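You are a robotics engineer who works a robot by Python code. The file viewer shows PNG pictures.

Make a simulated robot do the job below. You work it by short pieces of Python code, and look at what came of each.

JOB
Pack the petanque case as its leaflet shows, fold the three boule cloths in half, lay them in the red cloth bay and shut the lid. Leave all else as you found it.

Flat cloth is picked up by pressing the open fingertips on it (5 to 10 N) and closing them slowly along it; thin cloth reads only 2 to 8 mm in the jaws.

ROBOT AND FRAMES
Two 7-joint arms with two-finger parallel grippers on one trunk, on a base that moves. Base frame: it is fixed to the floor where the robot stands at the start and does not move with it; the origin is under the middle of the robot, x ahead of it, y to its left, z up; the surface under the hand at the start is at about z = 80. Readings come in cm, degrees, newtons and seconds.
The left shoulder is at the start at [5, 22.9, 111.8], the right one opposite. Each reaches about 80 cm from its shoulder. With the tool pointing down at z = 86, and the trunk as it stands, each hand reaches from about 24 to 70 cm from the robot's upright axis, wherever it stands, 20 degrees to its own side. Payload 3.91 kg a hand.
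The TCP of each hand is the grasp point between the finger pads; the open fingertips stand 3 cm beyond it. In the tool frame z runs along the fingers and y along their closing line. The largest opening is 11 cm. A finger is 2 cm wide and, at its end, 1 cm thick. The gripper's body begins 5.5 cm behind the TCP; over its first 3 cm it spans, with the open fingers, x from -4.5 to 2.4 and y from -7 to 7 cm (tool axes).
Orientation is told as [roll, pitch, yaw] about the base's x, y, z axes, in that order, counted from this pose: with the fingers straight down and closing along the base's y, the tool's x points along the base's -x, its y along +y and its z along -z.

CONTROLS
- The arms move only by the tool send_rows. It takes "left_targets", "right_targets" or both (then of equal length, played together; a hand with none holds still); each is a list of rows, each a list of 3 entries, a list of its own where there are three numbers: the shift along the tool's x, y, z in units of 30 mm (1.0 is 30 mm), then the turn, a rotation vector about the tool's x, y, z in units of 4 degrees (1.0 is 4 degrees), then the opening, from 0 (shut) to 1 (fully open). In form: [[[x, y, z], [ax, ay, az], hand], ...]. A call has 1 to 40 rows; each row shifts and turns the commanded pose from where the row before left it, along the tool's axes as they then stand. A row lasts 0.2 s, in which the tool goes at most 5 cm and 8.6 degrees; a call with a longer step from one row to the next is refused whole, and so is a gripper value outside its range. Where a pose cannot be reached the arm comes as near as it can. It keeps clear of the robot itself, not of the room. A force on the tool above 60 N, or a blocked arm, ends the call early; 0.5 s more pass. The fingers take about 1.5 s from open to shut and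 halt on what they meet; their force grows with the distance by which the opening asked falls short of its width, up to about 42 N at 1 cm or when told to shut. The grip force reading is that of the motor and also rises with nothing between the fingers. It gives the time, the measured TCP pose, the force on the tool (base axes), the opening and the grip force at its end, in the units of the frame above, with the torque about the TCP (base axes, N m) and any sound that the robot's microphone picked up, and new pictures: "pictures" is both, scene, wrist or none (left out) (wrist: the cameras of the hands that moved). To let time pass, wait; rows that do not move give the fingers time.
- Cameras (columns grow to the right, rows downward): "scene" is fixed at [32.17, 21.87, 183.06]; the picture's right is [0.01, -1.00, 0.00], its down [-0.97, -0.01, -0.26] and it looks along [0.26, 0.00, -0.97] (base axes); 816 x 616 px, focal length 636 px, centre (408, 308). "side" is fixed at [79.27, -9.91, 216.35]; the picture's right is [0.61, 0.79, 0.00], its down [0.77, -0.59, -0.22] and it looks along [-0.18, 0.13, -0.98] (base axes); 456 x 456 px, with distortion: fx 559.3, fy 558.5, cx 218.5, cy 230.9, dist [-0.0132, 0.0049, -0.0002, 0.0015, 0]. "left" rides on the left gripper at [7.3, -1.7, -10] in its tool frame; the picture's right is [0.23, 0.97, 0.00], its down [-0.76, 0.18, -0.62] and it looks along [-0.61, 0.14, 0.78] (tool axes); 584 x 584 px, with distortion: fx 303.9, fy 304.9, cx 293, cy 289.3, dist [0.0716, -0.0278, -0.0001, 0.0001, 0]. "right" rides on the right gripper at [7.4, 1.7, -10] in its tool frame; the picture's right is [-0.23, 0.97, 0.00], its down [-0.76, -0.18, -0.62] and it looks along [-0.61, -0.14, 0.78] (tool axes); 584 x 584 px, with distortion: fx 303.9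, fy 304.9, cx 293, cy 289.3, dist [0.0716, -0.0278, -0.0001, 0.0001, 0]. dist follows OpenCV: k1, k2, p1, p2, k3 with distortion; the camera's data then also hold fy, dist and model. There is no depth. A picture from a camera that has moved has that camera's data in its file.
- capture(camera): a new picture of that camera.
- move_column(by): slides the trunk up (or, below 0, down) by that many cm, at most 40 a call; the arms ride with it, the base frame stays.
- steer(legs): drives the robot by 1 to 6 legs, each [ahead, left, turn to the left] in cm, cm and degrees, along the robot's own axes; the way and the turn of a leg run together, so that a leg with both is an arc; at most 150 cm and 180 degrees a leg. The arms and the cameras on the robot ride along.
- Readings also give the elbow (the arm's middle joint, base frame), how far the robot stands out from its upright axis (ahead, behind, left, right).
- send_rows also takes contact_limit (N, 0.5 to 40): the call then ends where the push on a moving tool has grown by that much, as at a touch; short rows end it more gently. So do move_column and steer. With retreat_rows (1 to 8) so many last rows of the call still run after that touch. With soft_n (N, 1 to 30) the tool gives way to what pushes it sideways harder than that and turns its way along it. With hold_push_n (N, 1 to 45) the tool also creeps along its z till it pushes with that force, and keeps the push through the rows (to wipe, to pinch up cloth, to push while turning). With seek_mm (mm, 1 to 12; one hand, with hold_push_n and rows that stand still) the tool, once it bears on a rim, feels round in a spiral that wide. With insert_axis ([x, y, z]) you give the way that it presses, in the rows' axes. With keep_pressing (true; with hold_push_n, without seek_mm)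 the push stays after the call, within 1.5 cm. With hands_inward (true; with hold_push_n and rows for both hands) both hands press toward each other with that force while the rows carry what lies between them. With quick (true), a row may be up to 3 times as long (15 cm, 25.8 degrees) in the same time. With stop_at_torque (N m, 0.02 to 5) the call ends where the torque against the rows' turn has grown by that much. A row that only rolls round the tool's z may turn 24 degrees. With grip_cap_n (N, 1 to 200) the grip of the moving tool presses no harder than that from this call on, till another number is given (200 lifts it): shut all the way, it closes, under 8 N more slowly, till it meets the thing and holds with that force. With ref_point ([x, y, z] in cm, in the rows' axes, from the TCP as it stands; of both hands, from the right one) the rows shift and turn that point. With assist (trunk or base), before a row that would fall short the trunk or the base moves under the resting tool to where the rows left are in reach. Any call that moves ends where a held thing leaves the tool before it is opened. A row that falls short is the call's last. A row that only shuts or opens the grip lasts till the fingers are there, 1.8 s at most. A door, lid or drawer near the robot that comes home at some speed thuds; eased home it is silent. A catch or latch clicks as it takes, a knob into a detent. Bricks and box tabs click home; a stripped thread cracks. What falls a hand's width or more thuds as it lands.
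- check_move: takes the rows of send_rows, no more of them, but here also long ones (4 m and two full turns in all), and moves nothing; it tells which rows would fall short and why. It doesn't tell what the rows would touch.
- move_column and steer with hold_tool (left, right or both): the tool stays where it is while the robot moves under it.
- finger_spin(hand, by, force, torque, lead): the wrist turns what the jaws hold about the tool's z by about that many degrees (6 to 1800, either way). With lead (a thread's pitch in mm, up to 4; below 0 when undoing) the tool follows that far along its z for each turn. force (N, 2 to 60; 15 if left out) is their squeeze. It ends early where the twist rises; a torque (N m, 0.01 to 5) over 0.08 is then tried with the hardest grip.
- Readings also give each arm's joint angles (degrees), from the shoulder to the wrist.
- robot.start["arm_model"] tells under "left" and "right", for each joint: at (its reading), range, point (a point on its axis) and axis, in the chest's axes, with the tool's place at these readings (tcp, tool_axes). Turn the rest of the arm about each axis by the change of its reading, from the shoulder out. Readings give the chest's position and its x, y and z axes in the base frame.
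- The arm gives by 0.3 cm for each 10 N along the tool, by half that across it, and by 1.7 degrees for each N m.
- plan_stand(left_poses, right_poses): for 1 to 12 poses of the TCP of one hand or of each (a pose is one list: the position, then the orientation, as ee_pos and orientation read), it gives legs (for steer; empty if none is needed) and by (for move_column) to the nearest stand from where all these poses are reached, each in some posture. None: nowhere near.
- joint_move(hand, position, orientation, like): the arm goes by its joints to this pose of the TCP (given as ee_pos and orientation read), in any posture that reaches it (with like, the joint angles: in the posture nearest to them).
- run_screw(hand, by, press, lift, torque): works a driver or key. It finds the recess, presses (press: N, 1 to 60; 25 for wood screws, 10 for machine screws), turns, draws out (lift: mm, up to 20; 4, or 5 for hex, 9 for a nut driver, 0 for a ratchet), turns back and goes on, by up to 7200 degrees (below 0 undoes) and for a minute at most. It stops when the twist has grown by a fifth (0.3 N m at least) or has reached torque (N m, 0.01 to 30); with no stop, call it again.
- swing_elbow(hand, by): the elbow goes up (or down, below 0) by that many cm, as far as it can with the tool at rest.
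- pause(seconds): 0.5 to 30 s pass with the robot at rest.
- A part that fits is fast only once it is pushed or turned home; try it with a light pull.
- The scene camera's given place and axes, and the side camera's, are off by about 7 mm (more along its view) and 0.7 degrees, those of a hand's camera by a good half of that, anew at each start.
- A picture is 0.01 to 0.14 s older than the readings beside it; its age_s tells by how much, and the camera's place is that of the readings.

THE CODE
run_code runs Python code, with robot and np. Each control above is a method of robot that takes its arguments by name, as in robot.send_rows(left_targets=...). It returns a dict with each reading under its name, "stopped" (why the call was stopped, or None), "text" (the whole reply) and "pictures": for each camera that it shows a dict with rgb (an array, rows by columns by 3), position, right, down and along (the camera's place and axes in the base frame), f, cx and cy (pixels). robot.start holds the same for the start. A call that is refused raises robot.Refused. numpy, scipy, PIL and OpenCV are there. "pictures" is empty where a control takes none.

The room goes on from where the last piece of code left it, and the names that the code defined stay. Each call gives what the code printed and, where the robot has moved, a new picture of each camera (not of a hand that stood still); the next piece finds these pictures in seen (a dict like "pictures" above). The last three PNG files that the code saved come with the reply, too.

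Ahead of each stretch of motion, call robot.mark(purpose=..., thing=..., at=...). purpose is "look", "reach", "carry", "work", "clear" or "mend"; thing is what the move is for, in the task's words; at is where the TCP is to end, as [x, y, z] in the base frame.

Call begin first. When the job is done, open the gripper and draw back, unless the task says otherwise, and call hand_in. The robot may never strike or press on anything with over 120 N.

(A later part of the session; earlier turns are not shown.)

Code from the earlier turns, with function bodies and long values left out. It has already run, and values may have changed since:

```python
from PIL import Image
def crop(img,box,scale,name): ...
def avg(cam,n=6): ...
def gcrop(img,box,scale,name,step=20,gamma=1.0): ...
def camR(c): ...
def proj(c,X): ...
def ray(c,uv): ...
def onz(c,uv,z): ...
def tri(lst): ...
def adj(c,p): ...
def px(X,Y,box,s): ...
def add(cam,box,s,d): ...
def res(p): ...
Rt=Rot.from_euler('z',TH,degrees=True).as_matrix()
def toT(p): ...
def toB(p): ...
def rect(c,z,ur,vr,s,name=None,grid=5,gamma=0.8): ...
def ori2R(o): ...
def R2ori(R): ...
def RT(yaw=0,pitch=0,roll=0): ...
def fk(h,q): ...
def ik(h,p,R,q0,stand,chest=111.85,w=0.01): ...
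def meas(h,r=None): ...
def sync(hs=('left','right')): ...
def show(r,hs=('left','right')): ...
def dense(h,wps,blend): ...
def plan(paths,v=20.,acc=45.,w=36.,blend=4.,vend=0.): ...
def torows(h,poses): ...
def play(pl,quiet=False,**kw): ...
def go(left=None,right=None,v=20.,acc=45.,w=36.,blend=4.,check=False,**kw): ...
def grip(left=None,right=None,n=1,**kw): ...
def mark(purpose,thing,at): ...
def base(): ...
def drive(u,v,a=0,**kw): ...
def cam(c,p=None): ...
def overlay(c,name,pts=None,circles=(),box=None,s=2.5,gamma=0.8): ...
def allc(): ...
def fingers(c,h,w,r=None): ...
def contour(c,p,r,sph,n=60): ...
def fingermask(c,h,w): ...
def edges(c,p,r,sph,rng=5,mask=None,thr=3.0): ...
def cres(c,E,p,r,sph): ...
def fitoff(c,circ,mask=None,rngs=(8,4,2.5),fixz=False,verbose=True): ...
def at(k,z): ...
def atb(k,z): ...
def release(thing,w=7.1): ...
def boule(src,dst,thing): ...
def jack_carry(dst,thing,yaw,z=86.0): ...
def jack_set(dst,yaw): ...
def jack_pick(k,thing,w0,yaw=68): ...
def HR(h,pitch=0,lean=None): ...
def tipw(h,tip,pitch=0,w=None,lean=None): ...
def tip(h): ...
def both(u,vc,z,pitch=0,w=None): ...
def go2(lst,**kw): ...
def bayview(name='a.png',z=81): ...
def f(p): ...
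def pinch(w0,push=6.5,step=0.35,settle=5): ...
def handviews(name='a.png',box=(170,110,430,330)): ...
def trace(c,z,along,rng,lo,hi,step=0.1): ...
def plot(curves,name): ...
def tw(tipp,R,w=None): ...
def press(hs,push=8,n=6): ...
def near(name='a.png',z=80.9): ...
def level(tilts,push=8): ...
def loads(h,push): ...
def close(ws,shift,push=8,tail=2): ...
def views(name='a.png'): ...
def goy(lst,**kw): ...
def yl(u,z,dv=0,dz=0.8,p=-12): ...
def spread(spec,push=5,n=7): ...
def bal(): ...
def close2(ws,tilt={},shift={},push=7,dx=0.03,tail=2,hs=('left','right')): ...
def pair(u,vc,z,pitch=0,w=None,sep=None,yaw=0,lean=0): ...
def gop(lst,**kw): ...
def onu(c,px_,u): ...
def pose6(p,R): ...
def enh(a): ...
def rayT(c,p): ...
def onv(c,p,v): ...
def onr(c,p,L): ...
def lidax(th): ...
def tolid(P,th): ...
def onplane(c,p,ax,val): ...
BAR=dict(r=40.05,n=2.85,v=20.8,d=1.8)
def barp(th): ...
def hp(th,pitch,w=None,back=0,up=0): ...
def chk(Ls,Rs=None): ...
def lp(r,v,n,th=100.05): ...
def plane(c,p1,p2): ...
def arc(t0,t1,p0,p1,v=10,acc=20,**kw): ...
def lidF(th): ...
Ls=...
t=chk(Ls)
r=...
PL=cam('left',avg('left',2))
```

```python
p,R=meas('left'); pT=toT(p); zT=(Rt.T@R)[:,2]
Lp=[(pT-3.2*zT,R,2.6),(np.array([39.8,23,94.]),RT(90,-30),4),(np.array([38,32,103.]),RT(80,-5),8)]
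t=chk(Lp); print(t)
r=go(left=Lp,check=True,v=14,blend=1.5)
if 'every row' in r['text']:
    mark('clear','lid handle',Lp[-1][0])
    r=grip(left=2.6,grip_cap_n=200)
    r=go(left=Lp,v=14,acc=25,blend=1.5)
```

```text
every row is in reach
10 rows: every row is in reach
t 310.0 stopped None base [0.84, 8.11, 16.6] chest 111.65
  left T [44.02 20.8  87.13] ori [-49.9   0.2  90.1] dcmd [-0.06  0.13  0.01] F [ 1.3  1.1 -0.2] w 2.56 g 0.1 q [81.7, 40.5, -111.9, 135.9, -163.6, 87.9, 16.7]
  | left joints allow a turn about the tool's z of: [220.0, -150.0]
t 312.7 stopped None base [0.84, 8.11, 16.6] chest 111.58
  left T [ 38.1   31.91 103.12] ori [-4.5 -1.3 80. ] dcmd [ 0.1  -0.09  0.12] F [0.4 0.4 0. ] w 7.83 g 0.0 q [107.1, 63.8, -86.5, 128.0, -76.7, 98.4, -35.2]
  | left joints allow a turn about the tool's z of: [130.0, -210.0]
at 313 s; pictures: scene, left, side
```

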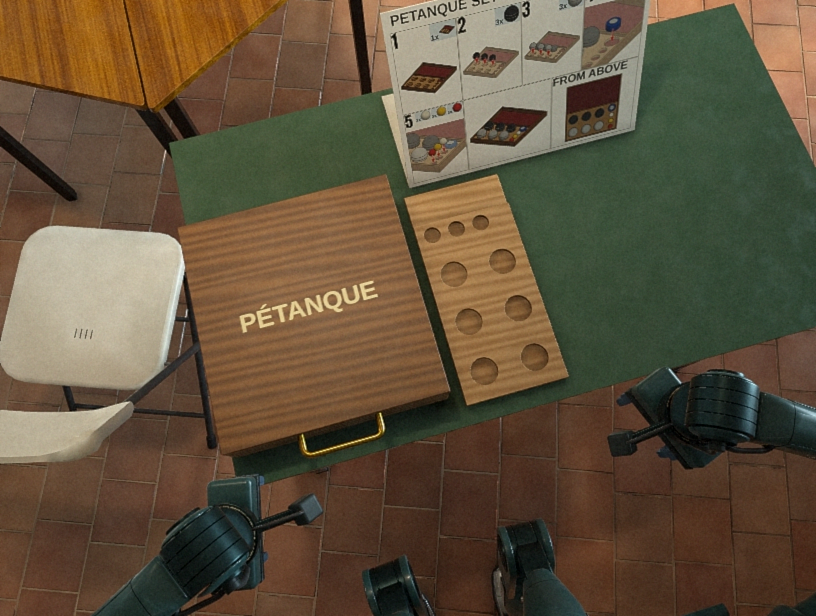

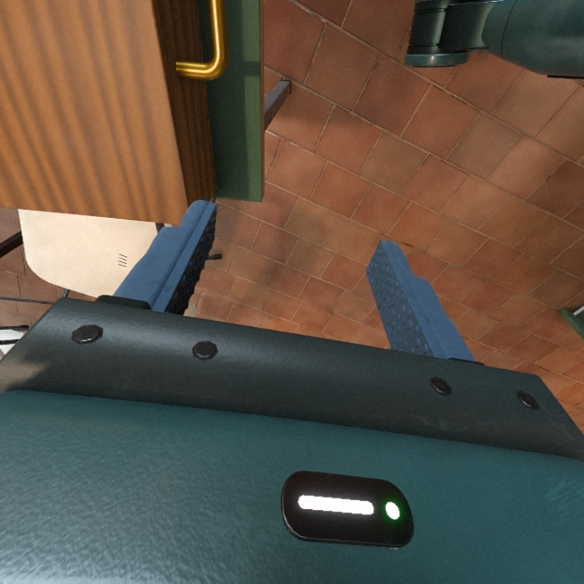

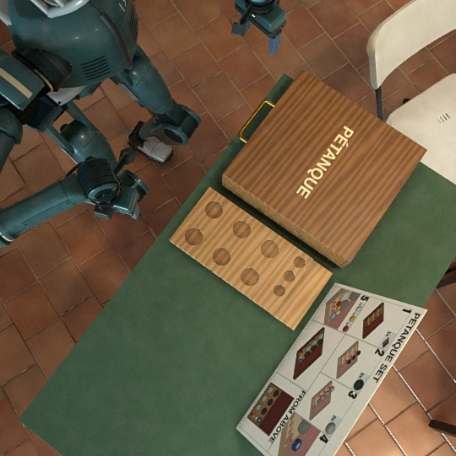

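```python
Ps=cam('scene',avg('scene',6)); Pd=cam('side',avg('side',6)); PL=cam('left',avg('left',4))
a=gcrop(PL['rgb'],(120,0,280,230),4,None,gamma=0.55,step=0); b=gcrop(Pd['rgb'],(210,150,370,280),6,None,gamma=0.6,step=0)
im=Image.new('RGB',(1605,920)); im.paste(a,(0,0)); im.paste(b,(645,0)); im.save('a.png')
S0=robot.start['pictures']['scene']['rgb']
im=Image.new('RGB',(1637,616)); im.paste(Image.fromarray(S0.astype(np.uint8)),(0,0)); im.paste(Image.fromarray(Ps['rgb']),(821,0)); im.save('b.png')
print('lid top corners',np.round([toT(tri([(Ps,p),(Pd,q)])) for p,q in [((178.5,227.5),(428.5,143.5)),((387,176),(351,261.5)),((450.5,393),(222.5,174)),((221.5,452.5),(305,69))]],1))
```

```text
lid top corners [[84.4 37.4 90.5]
 [85.3  3.4 87.9]
 [48.5  3.4 87.6]
 [49.1 38.  88.1]]
at 313 s; pictures: a.png, b.png
```

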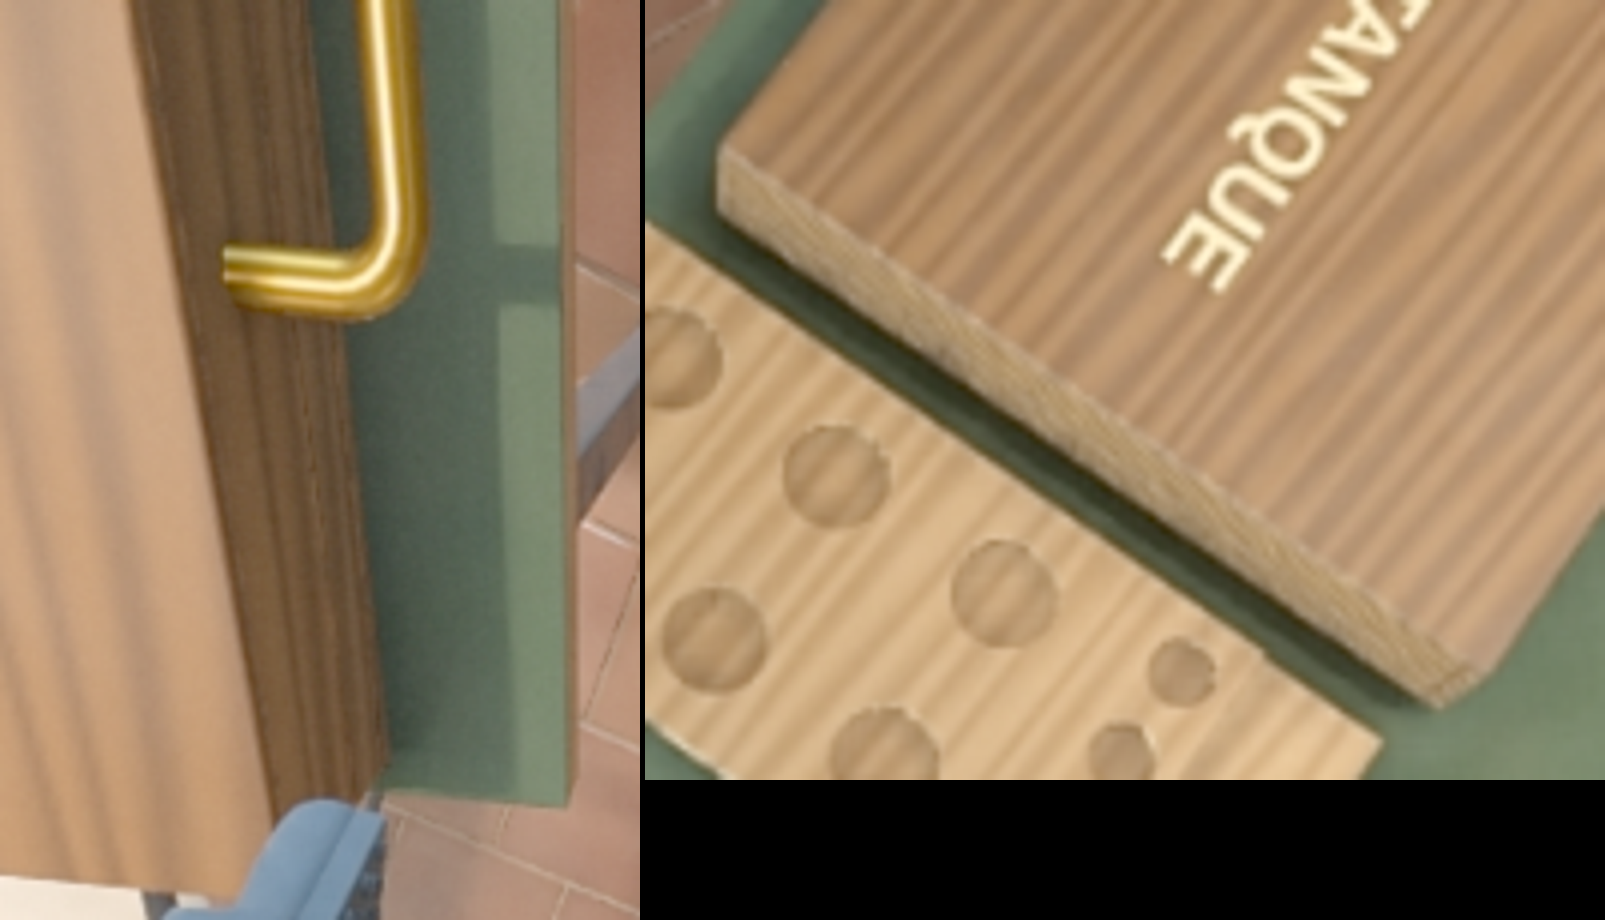

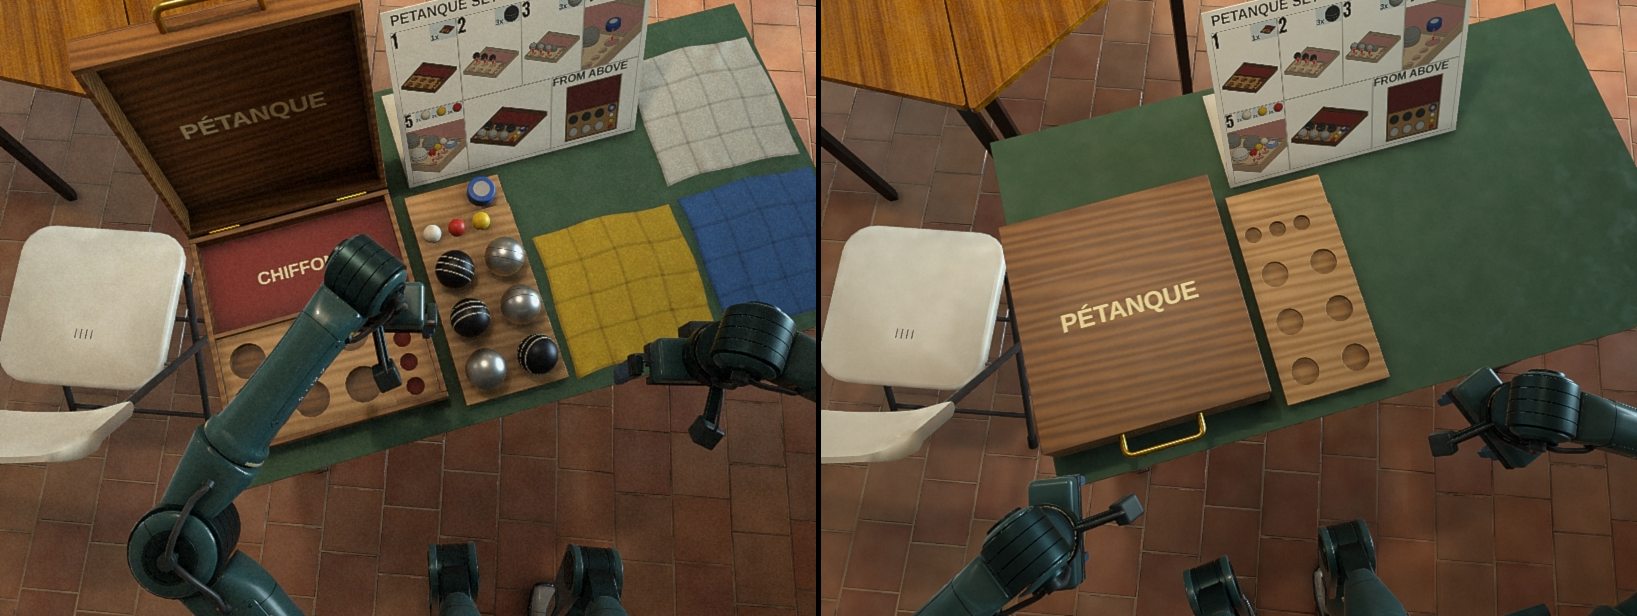

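Request:
hand_in()

```text
Handed in.
```

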